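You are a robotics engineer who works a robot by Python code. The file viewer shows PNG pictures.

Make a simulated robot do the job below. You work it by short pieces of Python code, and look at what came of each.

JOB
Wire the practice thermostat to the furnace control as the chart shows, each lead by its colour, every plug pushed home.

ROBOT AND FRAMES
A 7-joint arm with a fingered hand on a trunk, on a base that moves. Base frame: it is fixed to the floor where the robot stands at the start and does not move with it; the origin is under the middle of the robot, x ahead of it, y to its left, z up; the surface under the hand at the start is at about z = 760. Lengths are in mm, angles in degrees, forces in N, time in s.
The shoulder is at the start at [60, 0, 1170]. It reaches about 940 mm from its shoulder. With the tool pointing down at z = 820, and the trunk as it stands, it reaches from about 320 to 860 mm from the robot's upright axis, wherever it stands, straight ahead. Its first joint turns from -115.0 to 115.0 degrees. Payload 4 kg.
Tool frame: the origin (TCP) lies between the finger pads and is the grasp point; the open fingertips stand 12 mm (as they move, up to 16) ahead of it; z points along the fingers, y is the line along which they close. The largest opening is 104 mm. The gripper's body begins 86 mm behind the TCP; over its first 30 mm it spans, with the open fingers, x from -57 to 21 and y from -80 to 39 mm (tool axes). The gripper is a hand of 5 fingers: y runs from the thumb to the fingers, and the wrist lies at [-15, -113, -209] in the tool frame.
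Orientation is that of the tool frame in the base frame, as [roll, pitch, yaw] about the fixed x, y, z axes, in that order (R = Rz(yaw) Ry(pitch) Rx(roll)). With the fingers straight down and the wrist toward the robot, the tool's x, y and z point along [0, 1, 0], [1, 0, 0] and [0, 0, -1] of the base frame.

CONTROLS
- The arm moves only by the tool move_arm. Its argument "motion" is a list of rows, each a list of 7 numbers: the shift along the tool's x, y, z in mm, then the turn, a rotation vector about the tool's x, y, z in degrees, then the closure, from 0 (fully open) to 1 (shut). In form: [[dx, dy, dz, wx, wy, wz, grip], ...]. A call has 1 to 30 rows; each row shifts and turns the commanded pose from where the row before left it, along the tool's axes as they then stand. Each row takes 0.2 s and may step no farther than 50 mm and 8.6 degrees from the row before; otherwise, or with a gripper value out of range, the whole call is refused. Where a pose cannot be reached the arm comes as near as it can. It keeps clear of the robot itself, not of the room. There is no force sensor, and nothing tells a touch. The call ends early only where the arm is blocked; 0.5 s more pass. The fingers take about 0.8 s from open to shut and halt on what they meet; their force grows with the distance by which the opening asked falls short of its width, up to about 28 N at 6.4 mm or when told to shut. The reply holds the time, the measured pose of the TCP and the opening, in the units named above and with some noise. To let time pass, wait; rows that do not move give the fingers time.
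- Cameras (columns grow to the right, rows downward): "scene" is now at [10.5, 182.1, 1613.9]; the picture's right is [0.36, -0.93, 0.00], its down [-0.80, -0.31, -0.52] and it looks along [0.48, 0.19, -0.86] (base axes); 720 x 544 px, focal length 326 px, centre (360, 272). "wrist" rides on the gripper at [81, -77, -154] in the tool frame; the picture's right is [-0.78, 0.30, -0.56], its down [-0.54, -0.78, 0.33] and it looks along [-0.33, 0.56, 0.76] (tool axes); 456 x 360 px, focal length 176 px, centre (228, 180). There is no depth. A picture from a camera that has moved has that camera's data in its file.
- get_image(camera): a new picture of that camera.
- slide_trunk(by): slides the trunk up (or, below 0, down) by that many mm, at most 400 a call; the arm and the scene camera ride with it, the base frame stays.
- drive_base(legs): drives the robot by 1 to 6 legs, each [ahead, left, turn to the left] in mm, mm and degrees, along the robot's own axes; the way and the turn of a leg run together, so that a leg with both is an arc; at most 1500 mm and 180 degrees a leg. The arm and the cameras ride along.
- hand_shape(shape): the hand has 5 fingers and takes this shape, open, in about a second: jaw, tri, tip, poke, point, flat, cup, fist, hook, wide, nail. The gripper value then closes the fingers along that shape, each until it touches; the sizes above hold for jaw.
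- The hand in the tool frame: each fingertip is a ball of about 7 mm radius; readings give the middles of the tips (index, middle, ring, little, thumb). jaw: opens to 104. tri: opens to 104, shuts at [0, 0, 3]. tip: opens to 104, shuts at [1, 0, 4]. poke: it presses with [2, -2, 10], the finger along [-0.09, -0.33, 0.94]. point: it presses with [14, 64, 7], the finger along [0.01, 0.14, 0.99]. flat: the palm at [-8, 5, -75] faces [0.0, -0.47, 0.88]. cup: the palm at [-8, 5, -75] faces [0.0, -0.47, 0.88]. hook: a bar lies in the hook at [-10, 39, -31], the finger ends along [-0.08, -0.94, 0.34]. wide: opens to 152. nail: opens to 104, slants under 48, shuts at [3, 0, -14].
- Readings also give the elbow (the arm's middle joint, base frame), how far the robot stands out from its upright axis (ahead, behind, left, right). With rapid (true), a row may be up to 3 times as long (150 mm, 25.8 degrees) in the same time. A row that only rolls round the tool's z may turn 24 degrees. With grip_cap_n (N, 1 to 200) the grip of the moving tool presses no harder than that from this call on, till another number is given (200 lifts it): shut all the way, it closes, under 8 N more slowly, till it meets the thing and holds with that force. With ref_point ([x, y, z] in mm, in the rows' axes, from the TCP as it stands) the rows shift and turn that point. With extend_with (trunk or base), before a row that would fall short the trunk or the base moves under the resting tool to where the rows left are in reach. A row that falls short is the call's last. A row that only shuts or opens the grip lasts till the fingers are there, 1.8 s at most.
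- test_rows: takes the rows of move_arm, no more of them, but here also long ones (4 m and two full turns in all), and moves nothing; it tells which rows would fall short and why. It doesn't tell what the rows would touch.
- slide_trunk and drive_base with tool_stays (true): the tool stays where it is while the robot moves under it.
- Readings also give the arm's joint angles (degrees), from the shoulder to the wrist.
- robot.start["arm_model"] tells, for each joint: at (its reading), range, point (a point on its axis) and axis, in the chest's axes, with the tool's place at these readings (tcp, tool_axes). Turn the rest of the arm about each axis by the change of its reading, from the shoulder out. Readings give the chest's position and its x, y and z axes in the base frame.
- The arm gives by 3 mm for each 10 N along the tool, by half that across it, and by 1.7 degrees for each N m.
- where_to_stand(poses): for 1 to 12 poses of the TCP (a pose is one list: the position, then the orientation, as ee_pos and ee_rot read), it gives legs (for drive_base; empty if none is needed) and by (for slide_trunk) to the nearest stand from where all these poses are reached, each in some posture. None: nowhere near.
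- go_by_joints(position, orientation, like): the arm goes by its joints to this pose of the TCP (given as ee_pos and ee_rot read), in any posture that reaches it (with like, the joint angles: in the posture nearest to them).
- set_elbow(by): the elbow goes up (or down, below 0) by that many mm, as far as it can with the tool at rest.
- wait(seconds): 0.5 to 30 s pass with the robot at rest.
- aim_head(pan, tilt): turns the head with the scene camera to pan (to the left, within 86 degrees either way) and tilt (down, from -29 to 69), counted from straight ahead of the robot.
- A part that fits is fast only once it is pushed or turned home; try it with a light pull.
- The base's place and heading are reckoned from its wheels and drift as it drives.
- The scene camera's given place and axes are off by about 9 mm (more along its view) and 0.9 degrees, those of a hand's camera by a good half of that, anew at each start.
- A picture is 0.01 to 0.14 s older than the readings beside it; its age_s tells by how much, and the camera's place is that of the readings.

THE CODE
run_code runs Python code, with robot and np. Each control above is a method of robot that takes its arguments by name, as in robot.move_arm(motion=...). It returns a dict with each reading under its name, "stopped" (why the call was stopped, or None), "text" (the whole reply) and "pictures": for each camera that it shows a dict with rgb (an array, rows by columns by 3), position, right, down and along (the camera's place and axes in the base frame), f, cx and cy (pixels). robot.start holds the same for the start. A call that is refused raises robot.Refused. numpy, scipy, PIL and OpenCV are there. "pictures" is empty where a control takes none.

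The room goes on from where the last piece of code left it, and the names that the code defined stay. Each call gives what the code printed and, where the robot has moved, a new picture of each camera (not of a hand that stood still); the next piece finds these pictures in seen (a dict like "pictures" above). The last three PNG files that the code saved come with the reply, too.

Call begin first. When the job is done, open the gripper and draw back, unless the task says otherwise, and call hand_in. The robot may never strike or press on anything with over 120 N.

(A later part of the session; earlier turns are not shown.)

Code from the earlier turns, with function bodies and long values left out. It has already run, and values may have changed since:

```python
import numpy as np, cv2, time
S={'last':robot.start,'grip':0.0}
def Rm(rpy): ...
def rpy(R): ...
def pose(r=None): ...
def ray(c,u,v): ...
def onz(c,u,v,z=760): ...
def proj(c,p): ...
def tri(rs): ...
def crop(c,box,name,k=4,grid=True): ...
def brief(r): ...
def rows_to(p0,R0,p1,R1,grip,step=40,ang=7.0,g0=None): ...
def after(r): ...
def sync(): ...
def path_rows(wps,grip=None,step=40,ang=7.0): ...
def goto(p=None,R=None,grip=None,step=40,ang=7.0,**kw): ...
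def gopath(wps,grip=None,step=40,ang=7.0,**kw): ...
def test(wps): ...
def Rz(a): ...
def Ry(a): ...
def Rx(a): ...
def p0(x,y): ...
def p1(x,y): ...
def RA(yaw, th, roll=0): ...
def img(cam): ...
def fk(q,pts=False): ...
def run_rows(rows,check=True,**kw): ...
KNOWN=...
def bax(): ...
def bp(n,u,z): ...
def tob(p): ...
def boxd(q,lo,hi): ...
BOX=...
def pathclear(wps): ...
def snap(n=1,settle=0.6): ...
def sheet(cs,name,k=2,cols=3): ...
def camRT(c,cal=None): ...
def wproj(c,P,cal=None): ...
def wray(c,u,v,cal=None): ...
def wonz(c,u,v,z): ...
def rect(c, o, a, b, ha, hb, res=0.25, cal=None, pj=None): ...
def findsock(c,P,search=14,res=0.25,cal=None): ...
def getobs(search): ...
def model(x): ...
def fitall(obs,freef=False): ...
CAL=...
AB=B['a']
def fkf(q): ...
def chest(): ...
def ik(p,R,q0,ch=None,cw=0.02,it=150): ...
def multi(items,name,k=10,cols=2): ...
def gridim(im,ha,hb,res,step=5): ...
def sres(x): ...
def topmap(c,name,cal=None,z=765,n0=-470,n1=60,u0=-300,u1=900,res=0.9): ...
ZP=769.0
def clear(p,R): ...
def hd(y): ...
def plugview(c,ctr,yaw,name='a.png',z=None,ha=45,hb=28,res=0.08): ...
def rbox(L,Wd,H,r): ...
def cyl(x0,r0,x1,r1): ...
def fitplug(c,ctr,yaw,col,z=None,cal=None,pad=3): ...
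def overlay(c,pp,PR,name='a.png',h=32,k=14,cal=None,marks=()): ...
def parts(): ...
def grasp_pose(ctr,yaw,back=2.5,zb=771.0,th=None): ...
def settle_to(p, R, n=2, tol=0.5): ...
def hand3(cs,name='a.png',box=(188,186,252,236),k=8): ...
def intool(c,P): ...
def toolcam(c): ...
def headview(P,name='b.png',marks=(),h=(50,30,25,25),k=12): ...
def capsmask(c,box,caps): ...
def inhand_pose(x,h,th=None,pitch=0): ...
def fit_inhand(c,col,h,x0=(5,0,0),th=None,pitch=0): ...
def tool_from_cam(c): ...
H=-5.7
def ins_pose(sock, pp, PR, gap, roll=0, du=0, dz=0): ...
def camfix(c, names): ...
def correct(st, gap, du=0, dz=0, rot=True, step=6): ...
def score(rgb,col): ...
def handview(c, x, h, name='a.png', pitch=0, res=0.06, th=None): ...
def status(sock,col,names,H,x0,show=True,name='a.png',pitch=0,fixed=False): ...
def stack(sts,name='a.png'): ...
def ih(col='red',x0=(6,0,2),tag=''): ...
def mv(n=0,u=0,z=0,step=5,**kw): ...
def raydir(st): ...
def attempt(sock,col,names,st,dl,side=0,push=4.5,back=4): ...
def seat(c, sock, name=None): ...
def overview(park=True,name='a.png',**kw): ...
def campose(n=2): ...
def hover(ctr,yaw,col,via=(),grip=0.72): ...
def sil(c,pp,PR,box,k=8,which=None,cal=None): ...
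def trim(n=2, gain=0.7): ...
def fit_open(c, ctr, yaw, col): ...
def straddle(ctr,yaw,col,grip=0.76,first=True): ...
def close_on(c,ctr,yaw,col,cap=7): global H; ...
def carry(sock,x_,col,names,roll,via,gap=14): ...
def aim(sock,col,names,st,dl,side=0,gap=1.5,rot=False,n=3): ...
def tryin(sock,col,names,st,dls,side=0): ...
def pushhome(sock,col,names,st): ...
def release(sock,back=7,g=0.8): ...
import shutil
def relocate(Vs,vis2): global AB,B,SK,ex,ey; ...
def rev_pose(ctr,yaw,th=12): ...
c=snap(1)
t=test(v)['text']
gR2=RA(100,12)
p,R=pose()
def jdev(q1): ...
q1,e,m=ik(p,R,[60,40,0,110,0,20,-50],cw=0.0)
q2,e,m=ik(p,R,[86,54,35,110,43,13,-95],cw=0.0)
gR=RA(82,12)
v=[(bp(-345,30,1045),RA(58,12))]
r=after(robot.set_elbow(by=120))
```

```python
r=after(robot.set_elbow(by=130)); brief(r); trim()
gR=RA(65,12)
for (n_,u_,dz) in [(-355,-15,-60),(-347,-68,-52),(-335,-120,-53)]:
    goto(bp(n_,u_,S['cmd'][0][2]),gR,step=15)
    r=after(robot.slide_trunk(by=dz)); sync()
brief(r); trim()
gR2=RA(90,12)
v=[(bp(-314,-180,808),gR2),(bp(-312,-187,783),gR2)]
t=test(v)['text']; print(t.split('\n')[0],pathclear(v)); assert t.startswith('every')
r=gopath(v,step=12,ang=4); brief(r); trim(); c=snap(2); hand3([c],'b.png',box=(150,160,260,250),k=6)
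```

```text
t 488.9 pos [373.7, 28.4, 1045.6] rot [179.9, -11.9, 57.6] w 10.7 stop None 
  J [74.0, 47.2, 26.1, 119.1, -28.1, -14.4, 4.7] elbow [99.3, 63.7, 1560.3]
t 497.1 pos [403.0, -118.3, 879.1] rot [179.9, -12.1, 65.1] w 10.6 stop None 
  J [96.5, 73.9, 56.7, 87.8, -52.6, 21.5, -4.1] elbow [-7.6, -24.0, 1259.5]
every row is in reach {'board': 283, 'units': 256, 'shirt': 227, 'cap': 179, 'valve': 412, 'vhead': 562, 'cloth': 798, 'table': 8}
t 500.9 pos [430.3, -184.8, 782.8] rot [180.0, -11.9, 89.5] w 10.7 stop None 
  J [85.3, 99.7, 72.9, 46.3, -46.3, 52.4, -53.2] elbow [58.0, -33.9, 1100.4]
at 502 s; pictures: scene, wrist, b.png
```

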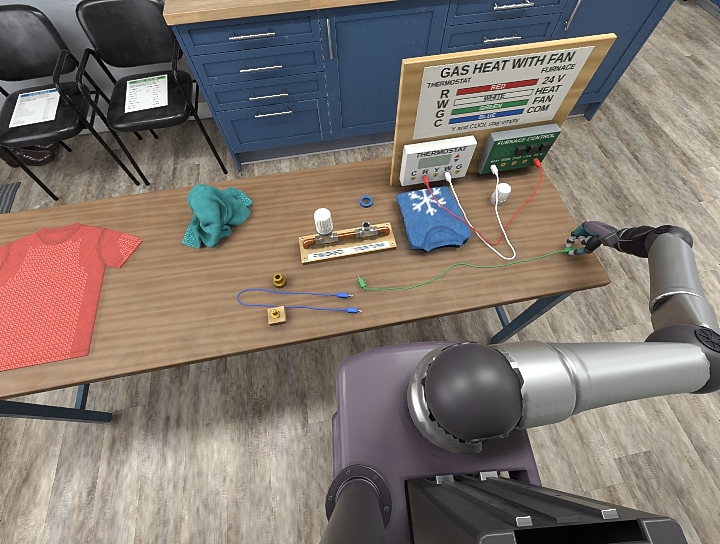

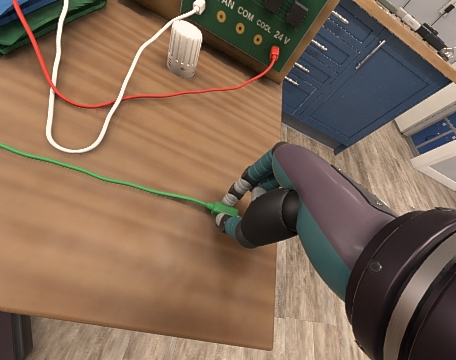

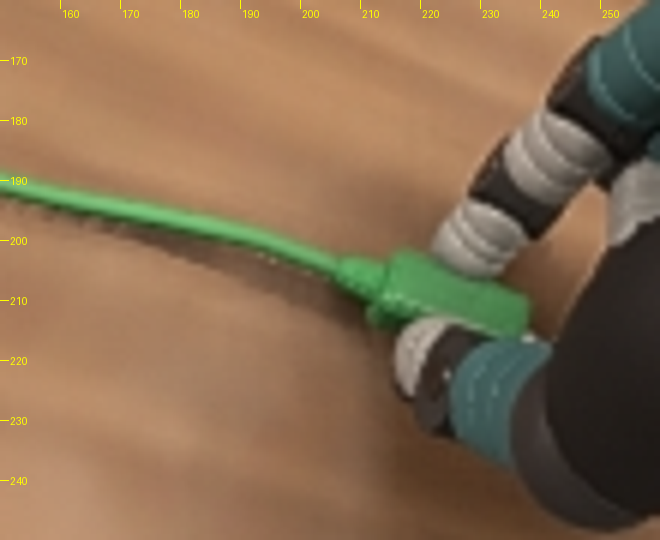

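```python
r=goto(S['cmd'][0]*[1,1,0]+[0,0,776],step=3); run_rows([[0,0,0,0,0,0,0.74]]); robot.wait(seconds=0.5)
r=goto(S['cmd'][0]+[0,0,30],step=8); r=gopath([(bp(-300,-130,900),RA(60,15)),(bp(-270,50,1020),RA(30,25))]); brief(r)
tp,tR=bp(-270,100,1030),RA(10,30)
q,e,m=ik(tp,tR,[20,20,10,120,70,-40,0]); print(q,e,m,jdev(q)[1:-1])
r=after(robot.go_by_joints(position=list(tp),orientation=list(rpy(tR)),like=[float(a) for a in q])); brief(r); S['cmd']=(tp,tR); trim()
r=after(robot.aim_head(pan=0,tilt=55)); s=overview(u1=900,res=0.9)
```

```text
t 509.0 pos [446.8, 57.3, 1020.1] rot [179.9, -25.2, 30.3] w 28.8 stop None 
  J [46.9, 22.4, 10.8, 121.2, -13.2, -7.0, 43.5] elbow [118.0, 215.0, 1482.6]
[ 28.56  17.19   7.49 129.    63.59 -21.76  -1.89] 2.710324384905566e-13 22.996676586797577 [[-260.   60. 1027.]
 [-253.   69. 1032.]
 [-250.   77. 1036.]
 [-252.   84. 1037.]
 [-259.   91. 1035.]]
t 512.2 pos [441.1, 105.9, 1029.7] rot [-180.0, -30.1, 10.1] w 28.8 stop None 
  J [27.4, 16.8, 5.6, 129.1, 62.7, -20.7, -1.0] elbow [117.6, 264.9, 1491.7]
at 514 s; pictures: scene, wrist, a.png
```

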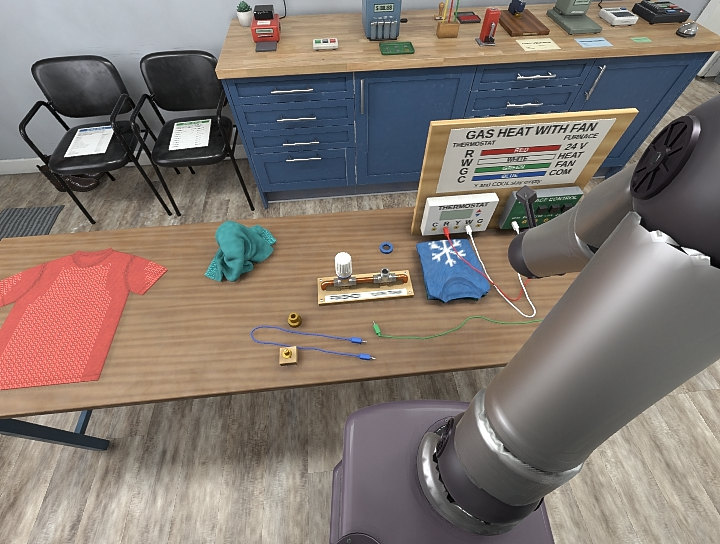

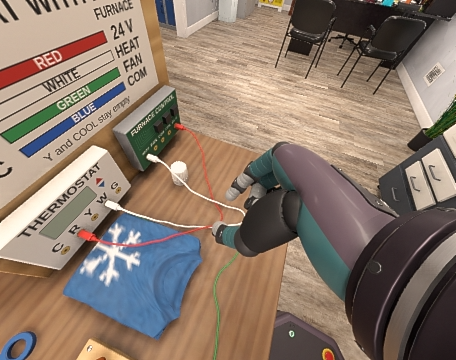

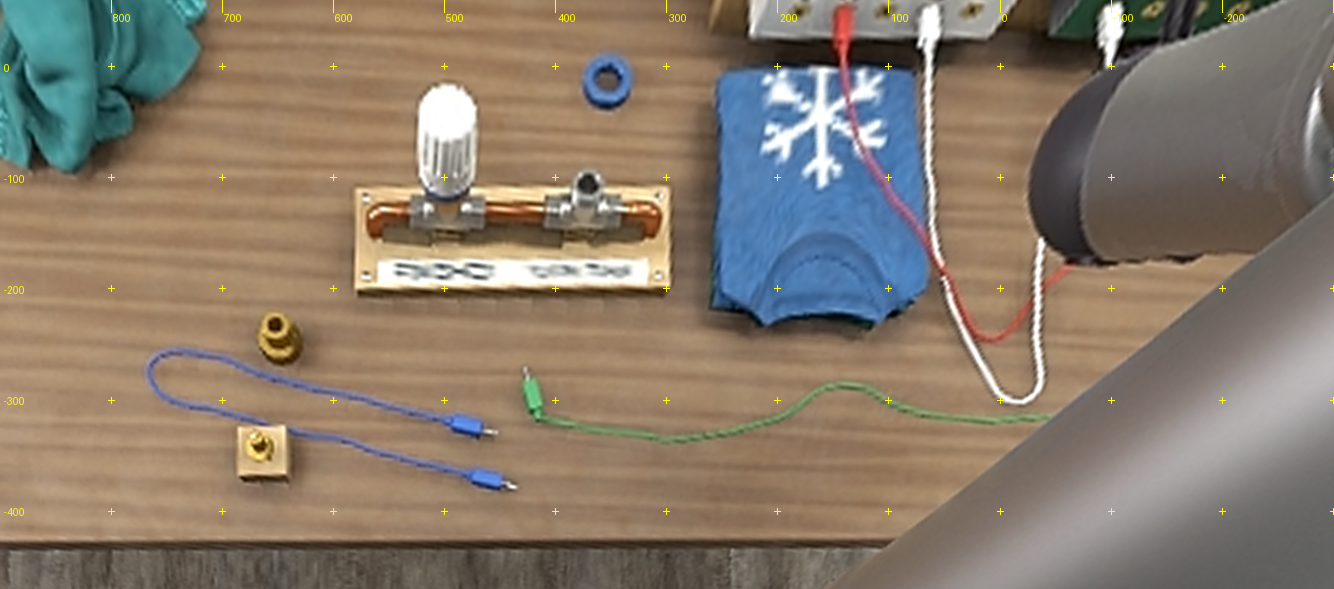

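```python
BOX['valve']=([-203,298,755],[-110,580,780]); BOX['pipe']=([-175,305,755],[-120,575,838]); BOX['brass']=([-380,630,755],[-225,690,815])
ctr=bp(-297,421,ZP); yaw=AB+14
c,ctr,yaw=hover(ctr,yaw,'green',via=[(bp(-320,330,930),RA(15,35))]); brief(S['last']); trim(); overlay(c,ctr,Rz(yaw),k=10);
```

```text
{'board': 288, 'units': 275, 'shirt': 140, 'cap': 282, 'valve': 113, 'vhead': 158, 'cloth': 335, 'pipe': 140, 'brass': 153, 'table': 21}
every row is in reach
plug [375.85 423.79 769.  ] [-297.73  422.72  769.  ] 21.8 0.93
t 518.2 pos [341.4, 417.6, 794.2] rot [179.5, -34.6, 20.6] w 30.5 stop None 
  J [-18.5, 73.6, 24.5, 129.1, 59.8, -79.8, 55.4] elbow [348.0, 417.4, 1257.7]
at 519 s; pictures: scene, wrist, a.png
```

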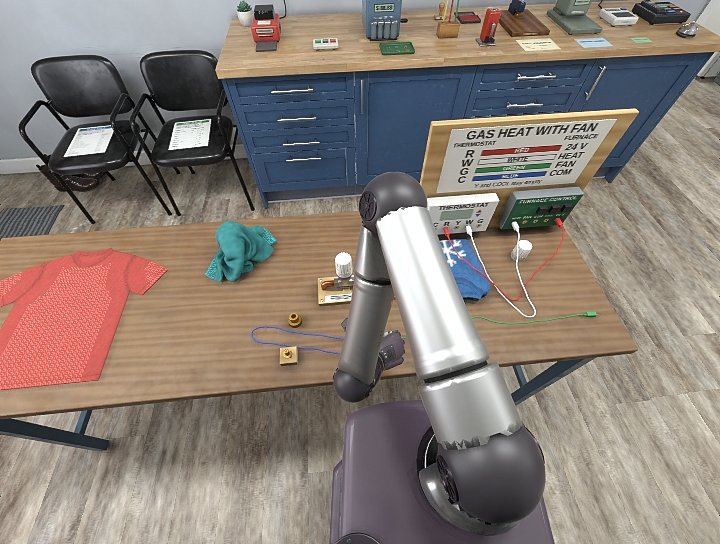

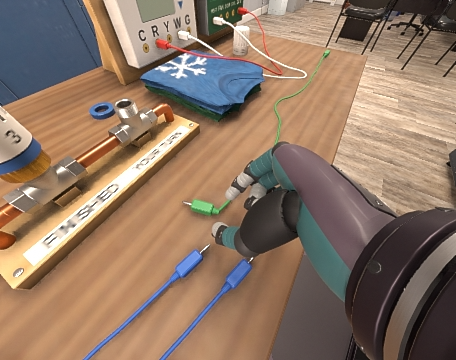

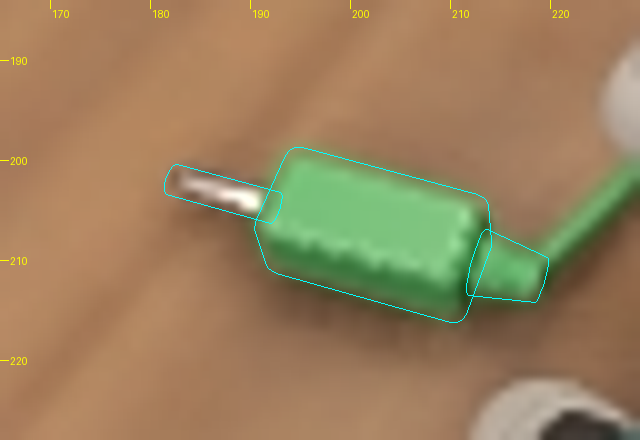

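```python
c,ctr,yaw=straddle(ctr,yaw,'green'); shutil.copy('a.png','b.png')
x_=close_on(c,ctr,yaw,'green')
```

```text
plug [374.14 422.84 769.  ] 21.7 0.9 hand off [-0.6  -0.25 -0.65]
z [773.9 773.5 774.3] H -4.89 closed [5.11 1.49 6.24] 0.91 w 6.9 [ 1.  10.   3.4] [ -0.4 -13.3   2. ]
lifted [5.81 1.6  3.22] 0.92 w 7.0 [ 1.  10.   3.4] [ -0.4 -13.3   2. ]
at 528 s; pictures: scene, wrist, b.png, a.png
```

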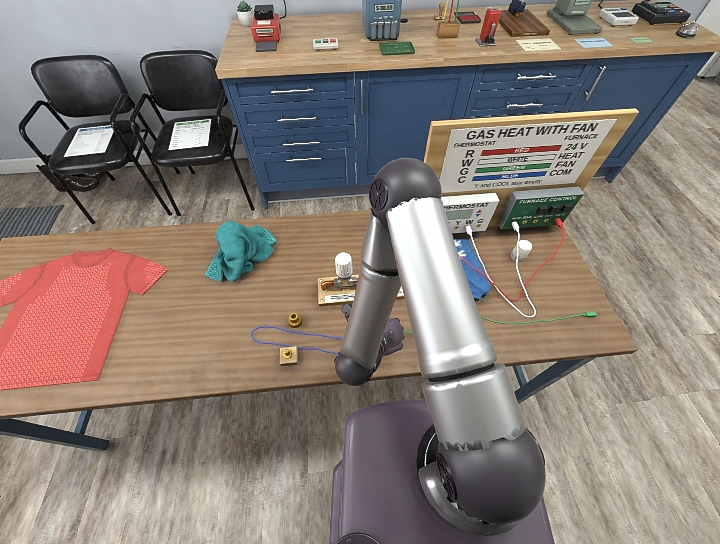

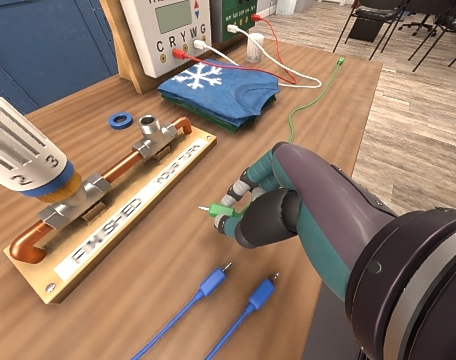

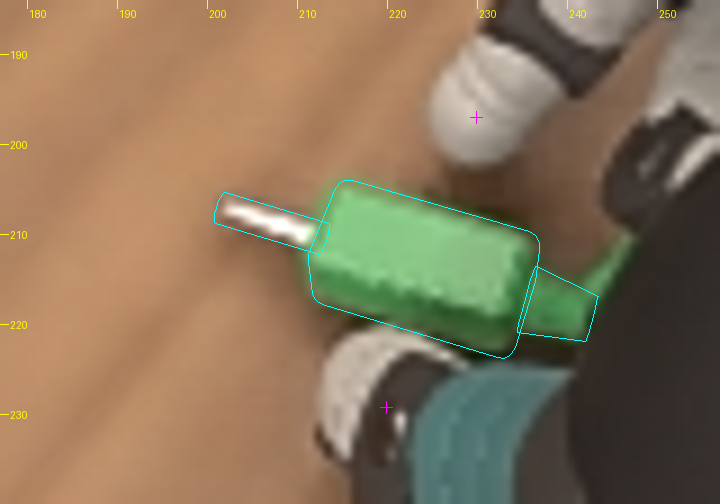

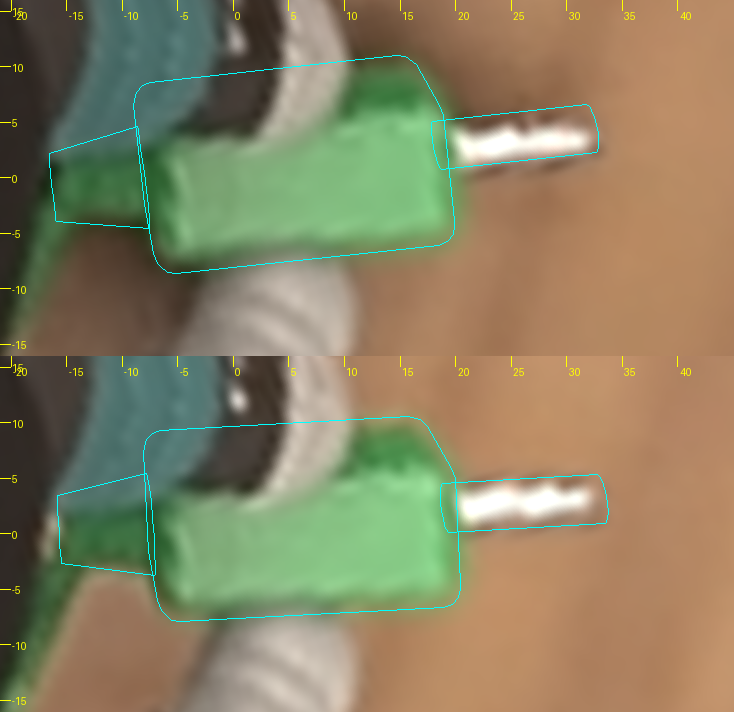

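```python
st=carry('G',x_,'green',['C','Y','G','FAN'],5,[(bp(-300,330,880),RA(15,35)),(bp(-250,130,890),RA(AB,35,5)),(bp(-130,55,885),RA(AB,35,5))],gap=14)
```

```text
{'board': 62, 'units': 35, 'shirt': 20, 'cap': 52, 'valve': 91, 'vhead': 137, 'cloth': 329, 'pipe': 110, 'brass': 167, 'table': 44} every row is in reach
t 537.0 pos [667.3, 90.6, 829.9] rot [-173.6, -34.6, 0.1] w 7.1 stop None 
  J [6.1, 67.9, -12.8, 79.4, 76.7, -15.0, 11.4] elbow [353.6, 277.3, 1289.5]
inhand [5.25 1.49 2.69] 0.97 fix [0.88 0.21 0.28] 2 | tip n,u,z [-13.55   0.82  -0.22] axis [-0.12 -0.07] | w 7.1 cmd-meas [-0.13 -0.8   0.46]
at 537 s; pictures: scene, wrist, a.png
```

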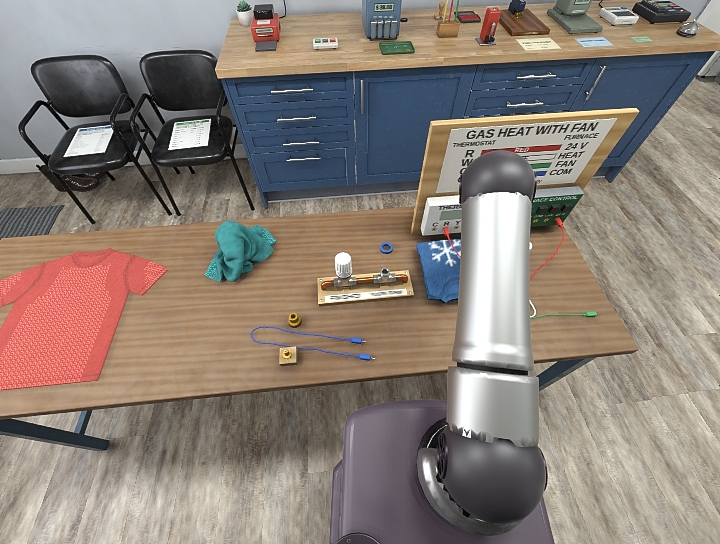

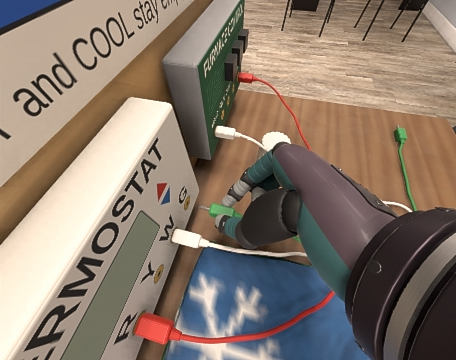

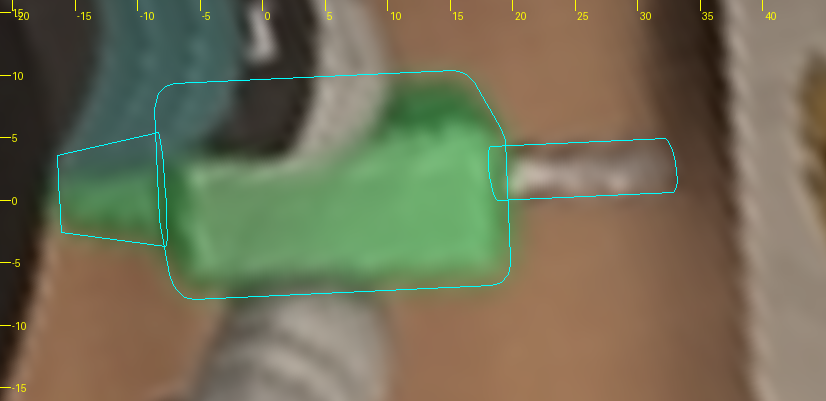

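```python
GN=['Y','G']
st=aim('G','green',GN,st,1.5,gap=6,rot=True,n=1)
st=tryin('G','green',GN,st,[1.5,2.9,0.1])
```

```text
inhand [5.24 1.55 2.72] 0.97 fix [-0.68 -1.24  0.46] 2 | tip n,u,z [-5.57  0.19  1.81] axis [-0.15  0.06] | w 7.1 cmd-meas [-2.28 -1.78  0.29]
inhand [5.24 1.55 2.72] 0.97 fix [ 0.57 -0.33  0.13] 2 | tip n,u,z [-1.57 -0.82  1.39] axis [-0.16  0.09] | w 7.1 cmd-meas [-1.36  0.28 -0.01]
inhand [5.24 1.55 2.72] 0.97 fix [-0.18 -0.27 -0.34] 2 | tip n,u,z [-2.07  0.35  1.36] axis [-0.11 -0.05] | w 7.1 cmd-meas [-2.04  0.6  -0.49]
inhand [5.58 1.42 3.04] 0.96 fix [ 1.11 -0.66  0.15] 2 | tip n,u,z [1.9  0.52 1.19] axis [0.19 0.09] | w 6.5 cmd-meas [ 0.85 -0.12  0.23]
== try 1.5 depth 1.9
at 543 s; pictures: scene, wrist, a.png
```

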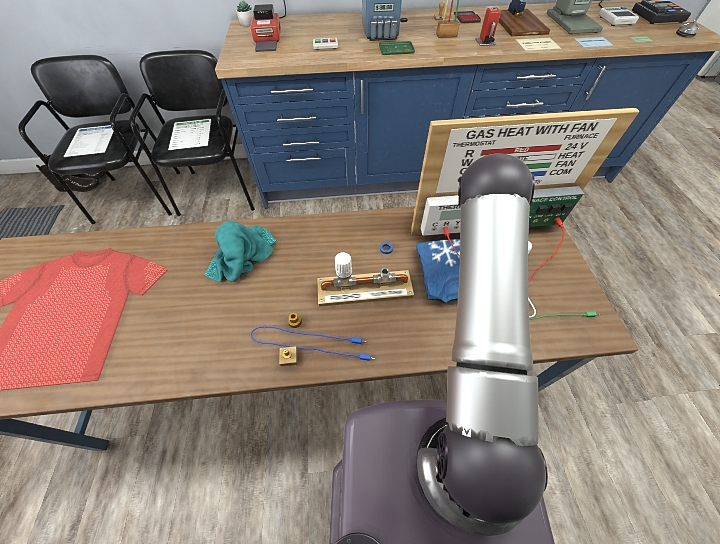

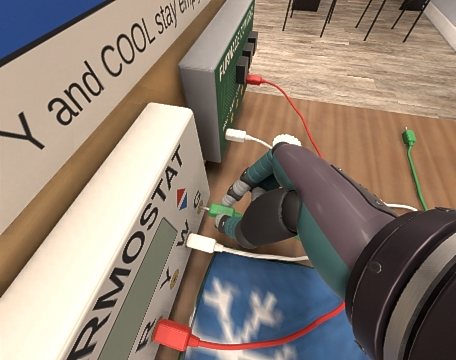

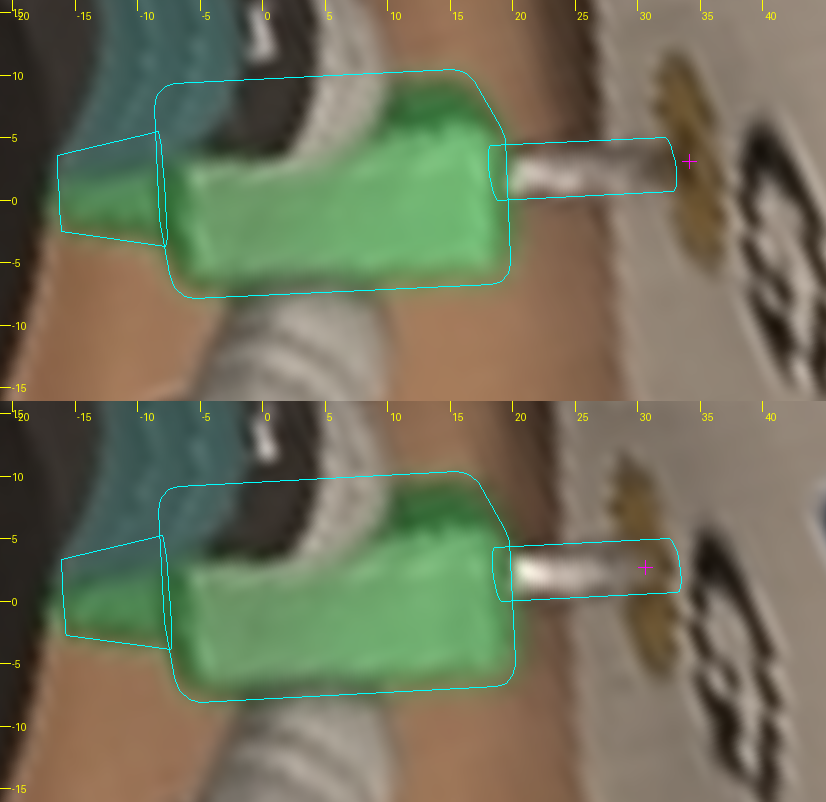

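```python
mv(2,step=1); st=status('G','green',GN,H,st['x'])
if st['err'][0]>2.8: st=pushhome('G','green',GN,st)
```

```text
inhand [5.42 1.34 3.92] 0.97 fix [-0.8   0.72  0.28] 2 | tip n,u,z [3.35 0.37 0.77] axis [0.93 0.1 ] | w 6.5 cmd-meas [-0.51  1.9   0.77]
inhand [5.59 1.4  2.24] 0.98 fix [-0.16 -1.22 -0.75] 2 | tip n,u,z [6.34 0.82 1.08] axis [-0.66 -0.15] | w 7.8 cmd-meas [-0.92 -1.26 -0.69]
inhand [5.17 0.39 6.57] 0.96 fix [0.83 0.26 0.21] 1 | tip n,u,z [6.56 0.47 1.77] axis [3.43 0.07] | w 7.6 cmd-meas [ 3.48  1.4  -0.43]
inhand [5.1  1.05 3.64] 0.97 fix [-0.08 -0.52 -0.05] 1 | tip n,u,z [12.09  0.63  1.47] axis [ 0.8  -0.03] | w 6.9 cmd-meas [ 0.97 -0.   -0.35]
inhand [4.49 1.06 4.03] 0.97 fix [-0.17 -0.06 -0.04] 1 | tip n,u,z [13.72  0.77  0.67] axis [ 1.22 -0.17] | w 6.2 cmd-meas [2.67 0.58 0.38]
inhand [4.18 0.99 4.17] 0.97 fix [-0.13 -0.04 -0.03] 1 | tip n,u,z [13.72  0.76  0.6 ] axis [ 1.28 -0.18] | w 6.2 cmd-meas [4.91 0.56 0.45]
inhand [3.05 1.13 4.86] 0.97 fix [-0.34 -0.37 -0.09] 1 | tip n,u,z [13.75  1.17  0.37] axis [ 1.79 -0.17] | w 5.9 cmd-meas [5.15 0.28 0.64]
at 556 s; pictures: scene, wrist, a.png
```

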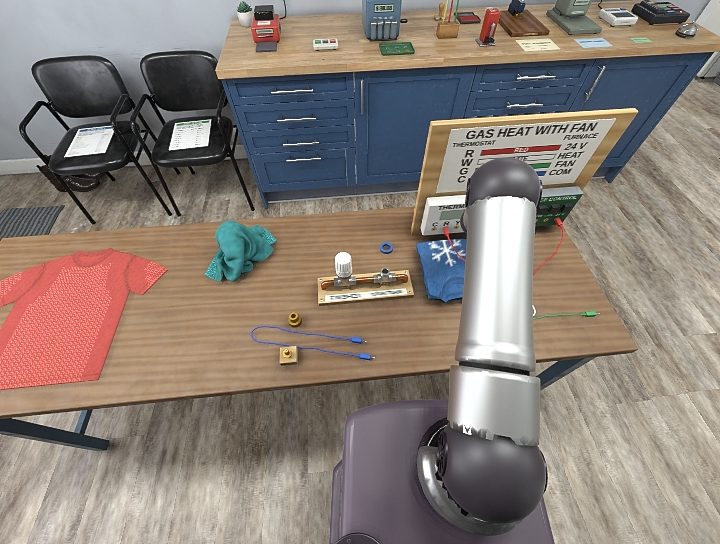

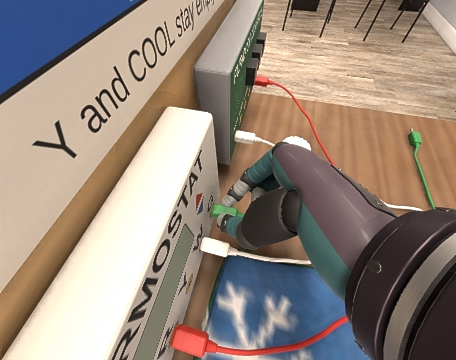

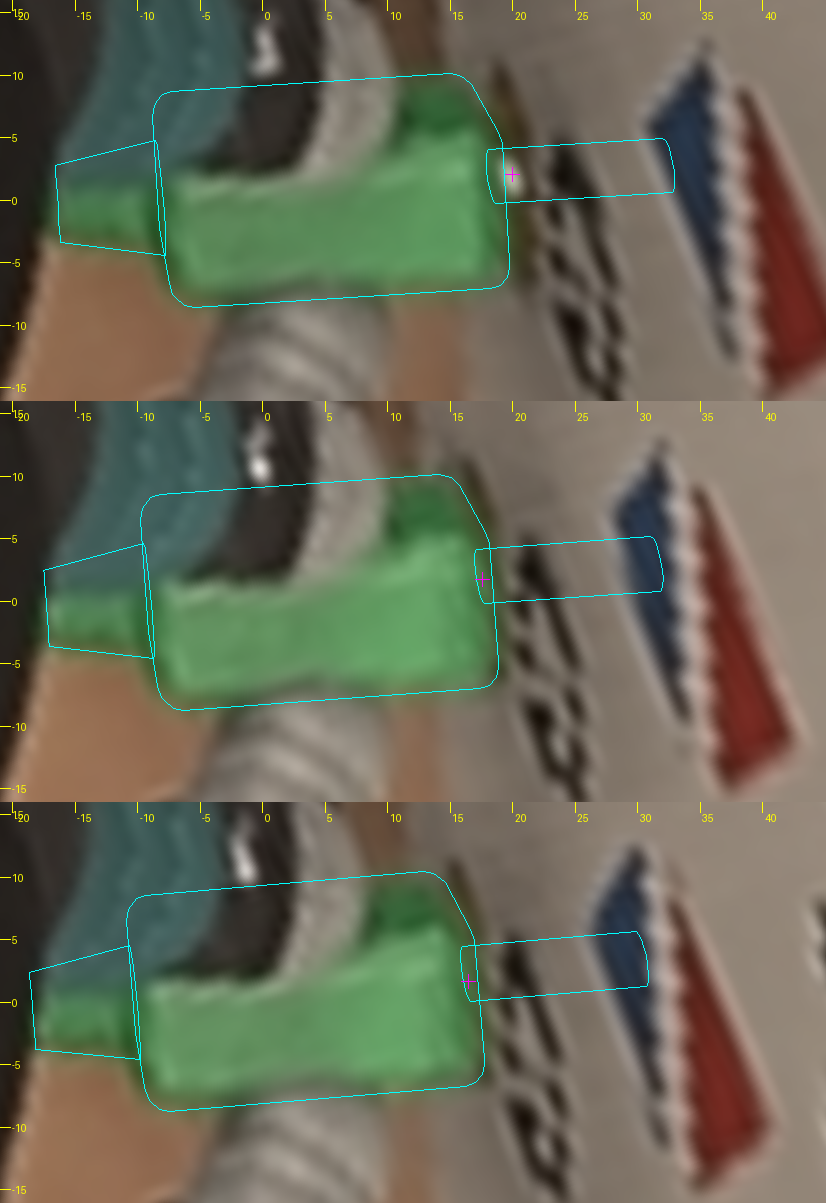

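```python
c=release('G',back=7,g=0.83)
v=[(bp(-120,58,930),RA(AB,35,0)),(bp(-250,-80,930),RA(-40,35))]
print(pathclear(v)); r=gopath(v); brief(r); c=snap(2)
topmap(c,'a.png',cal=CAL,n0=-470,n1=20,u0=-300,u1=300,res=0.8);
```

```text
{'board': 77, 'units': 50, 'shirt': 59, 'cap': 76, 'valve': 221, 'vhead': 299, 'cloth': 526, 'pipe': 189, 'brass': 465, 'table': 94}
t 564.7 pos [481.4, -70.3, 930.6] rot [180.0, -35.1, -39.8] w 15.6 stop None 
  J [15.8, 51.6, -14.1, 94.6, 109.8, -36.7, -1.4] elbow [293.0, 238.2, 1376.4]
at 565 s; pictures: scene, wrist, b.png, a.png
```

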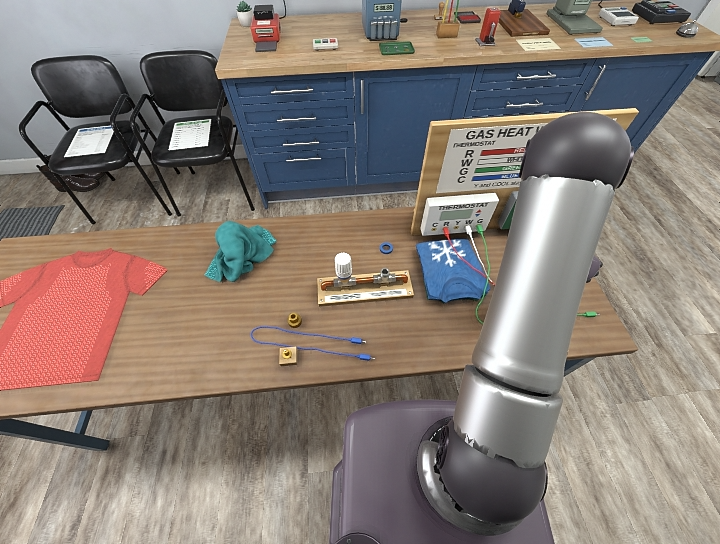

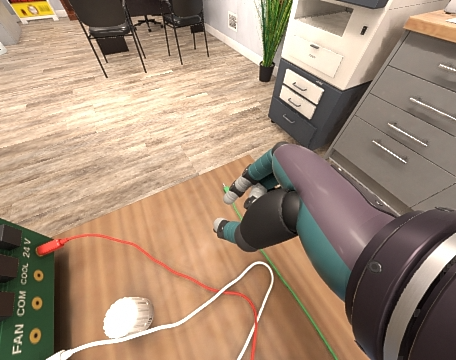

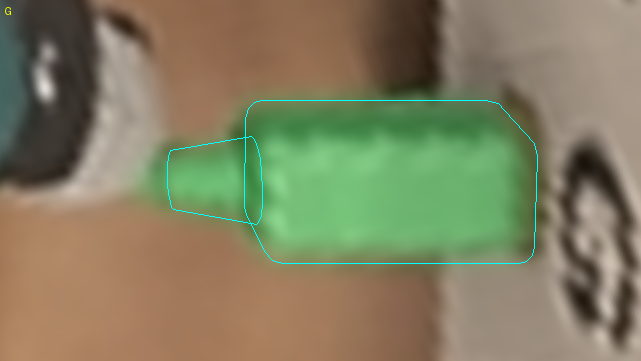

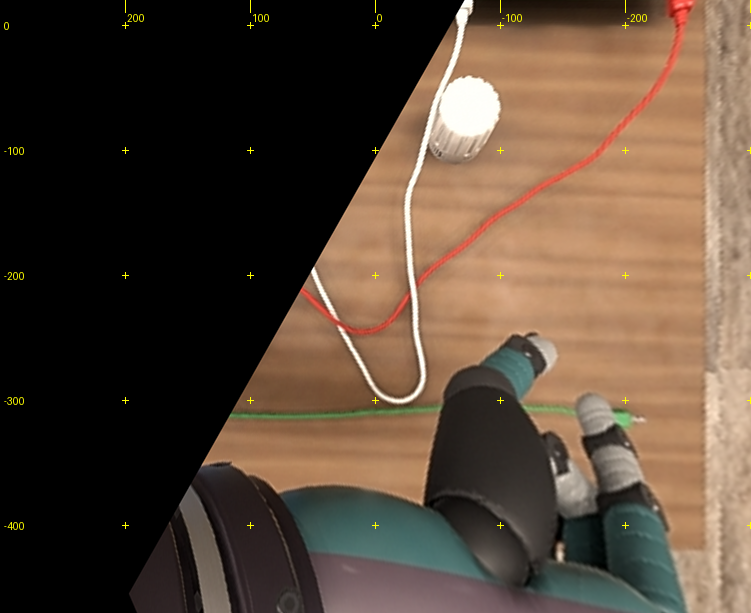

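```python
c,ctr,yaw=hover(bp(-314,-190,ZP),AB-95,'green'); brief(S['last']); trim()
c,ctr,yaw=straddle(ctr,yaw,'green'); shutil.copy('a.png','b.png')
```

```text
{'board': 151, 'units': 126, 'shirt': 133, 'cap': 99, 'valve': 315, 'vhead': 392, 'cloth': 622, 'pipe': 280, 'brass': 551, 'table': 21}
every row is in reach
plug [ 430.52 -181.99  769.  ] [-313.   -185.34  769.  ] -87.2 0.92
t 568.7 pos [437.8, -152.9, 797.5] rot [-179.8, -35.1, -88.2] w 23.4 stop None 
  J [29.2, 85.0, -7.3, 46.6, 139.7, -73.1, 0.0] elbow [332.6, 138.8, 1193.7]
plug [ 431.43 -182.27  769.  ] -86.4 0.96 hand off [ 2.57 -0.51 -0.02]
at 571 s; pictures: scene, wrist, a.png, b.png
```

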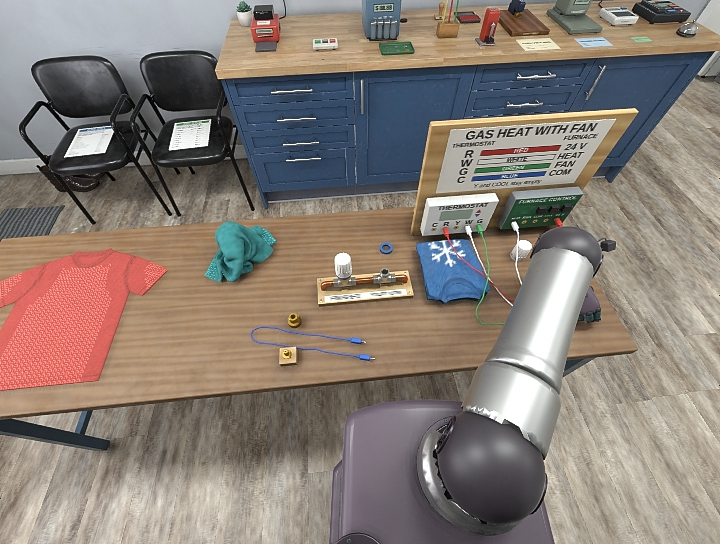

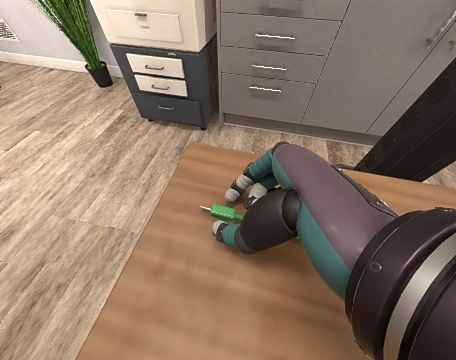

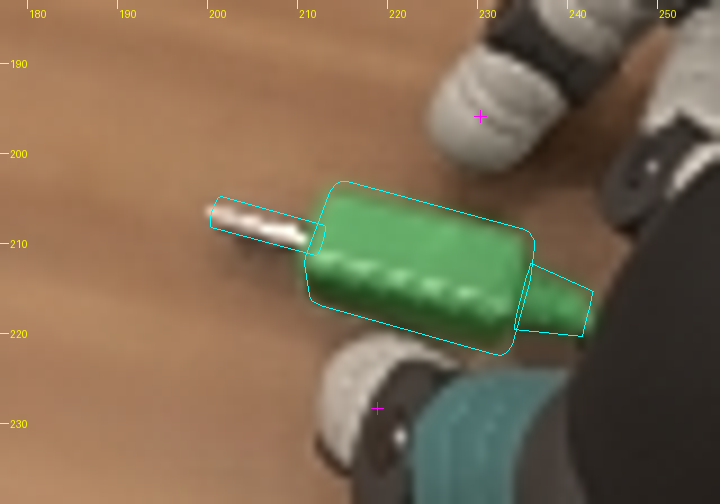

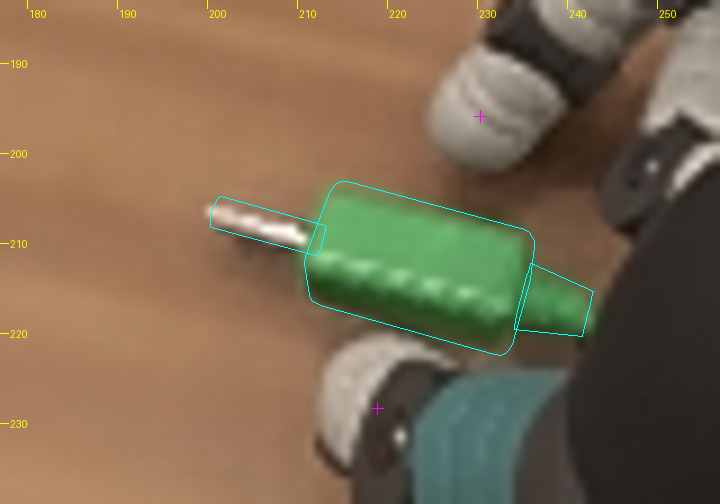

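```python
x_=close_on(c,ctr,yaw,'green'); shutil.copy('a.png','b.png')
assert S['last']['width']>5 and abs(x_[2])<8
FN2=['FAN','COM','COOL']
st=carry('FAN',x_,'green',FN2,-5,[(bp(-250,-215,860),RA(-45,35)),(bp(-115,-215,872),RA(0,35,-5)),(bp(-80,-140,872),RA(AB,35,-5))],gap=10)
```

```text
z [773.6 774.7 773.7] H -5.0 closed [4.38 1.78 3.74] 0.97 w 6.8 [0.9 9.  4.5] [  0.6 -13.6   2.8]
lifted [4.47 1.99 2.84] 0.97 w 6.8 [0.9 9.  4.5] [  0.6 -13.6   2.8]
{'board': 57, 'units': 30, 'shirt': 115, 'cap': 14, 'valve': 274, 'vhead': 405, 'cloth': 633, 'pipe': 248, 'brass': 563, 'table': 39} every row is in reach
t 585.1 pos [691.2, -63.0, 830.2] rot [174.0, -34.9, 7.1] w 4.9 stop None 
  J [5.0, 85.7, -43.3, 60.0, 122.6, 1.1, -19.6] elbow [377.8, 279.8, 1190.6]
inhand [5.31 1.32 1.59] 0.97 fix [-0.2  -0.23  0.4 ] 3 | tip n,u,z [-8.21 -3.22  0.72] axis [-1.28  0.08] | w 4.9 cmd-meas [-1.21  1.71 -0.22]
at 586 s; pictures: scene, wrist, b.png, a.png
```

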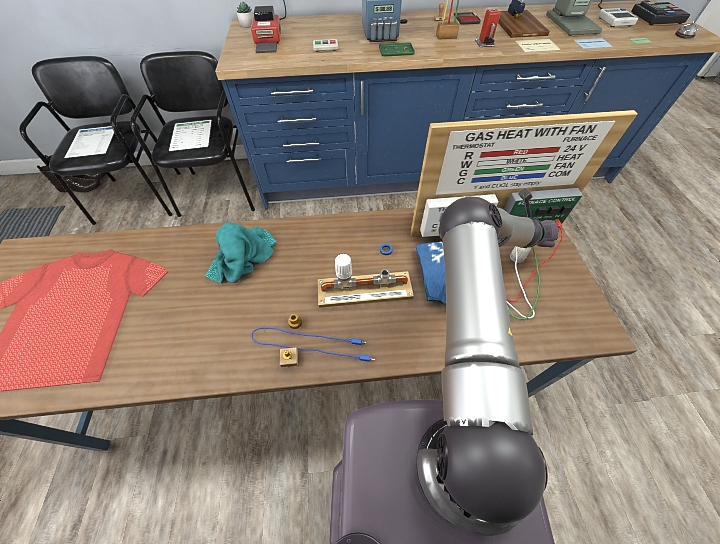

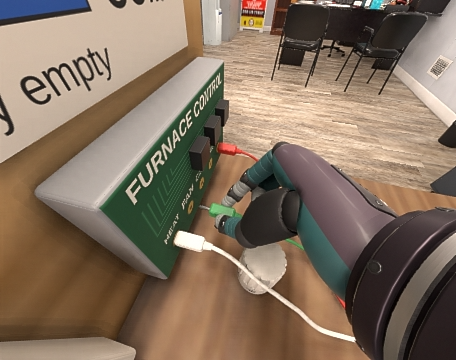

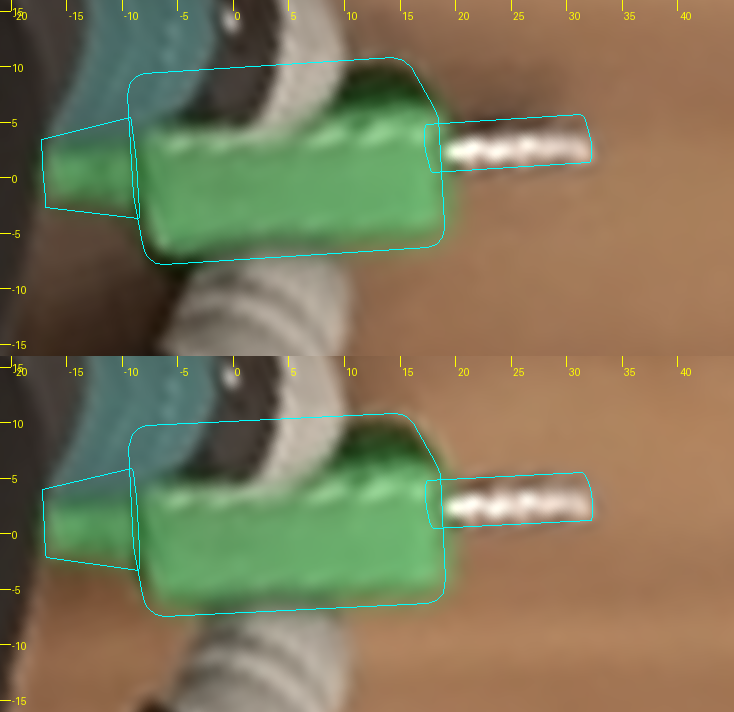

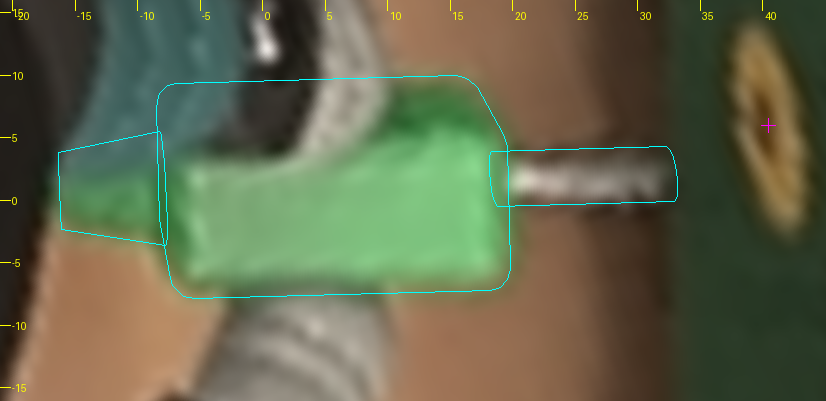

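```python
_score=score
def score(rgb,col):
    s=_score(rgb,col)
    if col=='green': s=s*np.clip((rgb[...,1].astype(np.float32)-65)/30,0,1)
    return s
FN2=['FAN','COM']
st=status('FAN','green',FN2,H,st['x'],show=False)
st=aim('FAN','green',FN2,st,1.5,gap=6,rot=True,n=1)
st=tryin('FAN','green',FN2,st,[1.5,2.9,0.1])
```

```text
inhand [5.38 1.31 1.64] 0.98 fix [-0.02 -0.37  0.18] 2 | tip n,u,z [-8.09 -3.36  0.48] axis [-1.24  0.08] | w 4.9 cmd-meas [-1.1   1.69 -0.21]
inhand [5.12 1.4  2.82] 0.98 fix [-1.34  0.03 -0.58] 2 | tip n,u,z [-5.55  1.    0.27] axis [ 1.04 -0.12] | w 4.9 cmd-meas [-3.08  2.55  0.01]
inhand [5.12 1.4  2.82] 0.98 fix [-1.13 -0.76  0.03] 2 | tip n,u,z [-2.75  1.45  2.41] axis [ 1.03 -0.12] | w 4.9 cmd-meas [-2.21  1.02 -0.48]
inhand [5.1  1.39 2.81] 0.98 fix [-0.8   0.19 -0.23] 2 | tip n,u,z [-1.62 -0.14  0.26] axis [ 1.04 -0.18] | w 4.9 cmd-meas [-2.18  2.8   0.27]
inhand [5.38 1.4  1.82] 0.98 fix [-0.02 -0.37  0.18] 2 | tip n,u,z [-2.22  0.71  2.28] axis [-0.05 -0.06] | w 5.0 cmd-meas [-0.95  1.64 -0.22]
inhand [5.11 1.32 1.5 ] 0.98 fix [-1.04 -0.45 -0.15] 2 | tip n,u,z [2.28 1.   2.74] axis [-0.31 -0.05] | w 5.0 cmd-meas [-1.33  1.2  -1.01]
== try 1.5 depth 2.28
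at 593 s; pictures: scene, wrist, a.png
```

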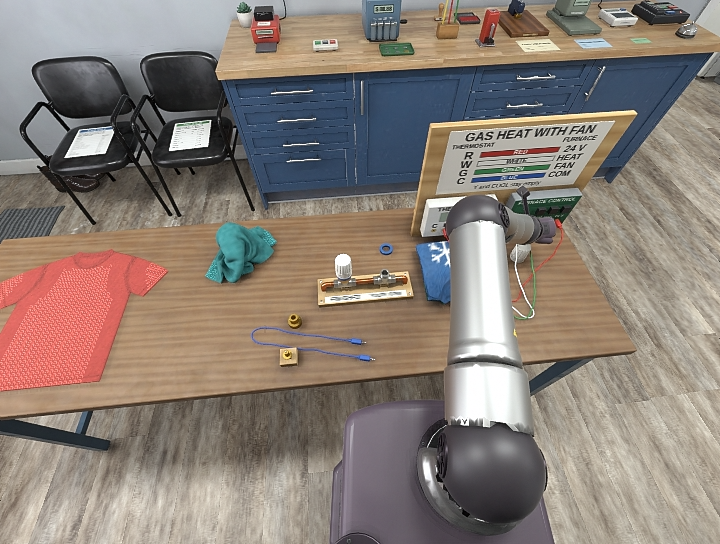

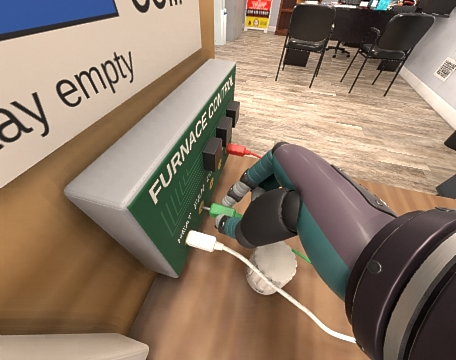

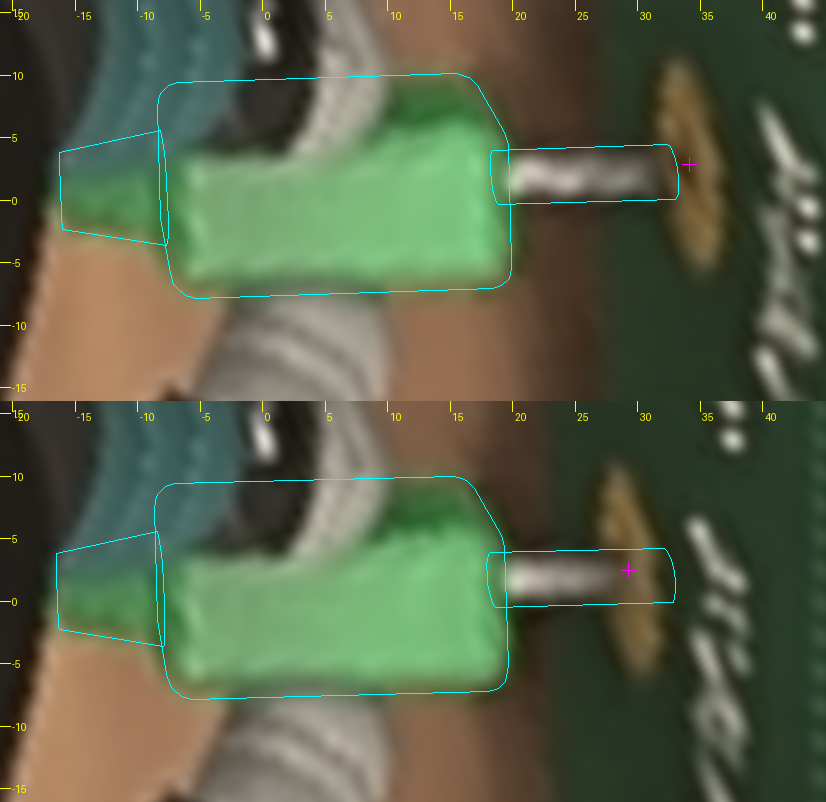

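```python
mv(2,step=1); st=status('FAN','green',FN2,H,st['x'])
if st['err'][0]>2.8: st=pushhome('FAN','green',FN2,st)
```

```text
inhand [4.55 1.36 2.8 ] 0.98 fix [ 0.09 -0.27  0.02] 2 | tip n,u,z [3.21 1.02 3.11] axis [ 0.94 -0.17] | w 5.0 cmd-meas [ 0.32  1.88 -1.26]
inhand [4.88 1.24 3.14] 0.98 fix [ 0.45 -0.16  0.23] 1 | tip n,u,z [6.03 1.12 3.  ] axis [ 1.16 -0.25] | w 5.9 cmd-meas [ 0.19  1.8  -0.98]
inhand [3.85 1.45 4.74] 0.98 fix [-1.13 -1.18  0.25] 1 | tip n,u,z [7.17 1.31 2.65] axis [ 2.91 -0.41] | w 5.6 cmd-meas [ 0.3   1.88 -0.7 ]
inhand [3.17 1.5  5.78] 0.98 fix [0. 0. 0.] 0 | tip n,u,z [9.6  1.09 1.8 ] axis [ 3.77 -0.65] | w 5.2 cmd-meas [ 2.41  3.61 -0.23]
inhand [1.71 1.65 7.21] 0.94 fix [-0.56 -0.68  0.19] 1 | tip n,u,z [7.84 1.43 2.68] axis [ 5.   -0.85] | w 4.1 cmd-meas [ 6.04  3.44 -1.03]
inhand [0.07 1.68 6.71] 0.93 fix [-0.09 -0.37  0.16] 1 | tip n,u,z [8.17 1.24 2.43] axis [ 4.31 -0.92] | w 4.8 cmd-meas [ 7.09  3.64 -0.83]
inhand [-1.1   2.13  7.5 ] 0.92 fix [0. 0. 0.] 0 | tip n,u,z [9.53 2.62 1.82] axis [ 5.2  -0.92] | w 4.8 cmd-meas [ 6.47  3.54 -0.42]
at 605 s; pictures: scene, wrist, a.png
```

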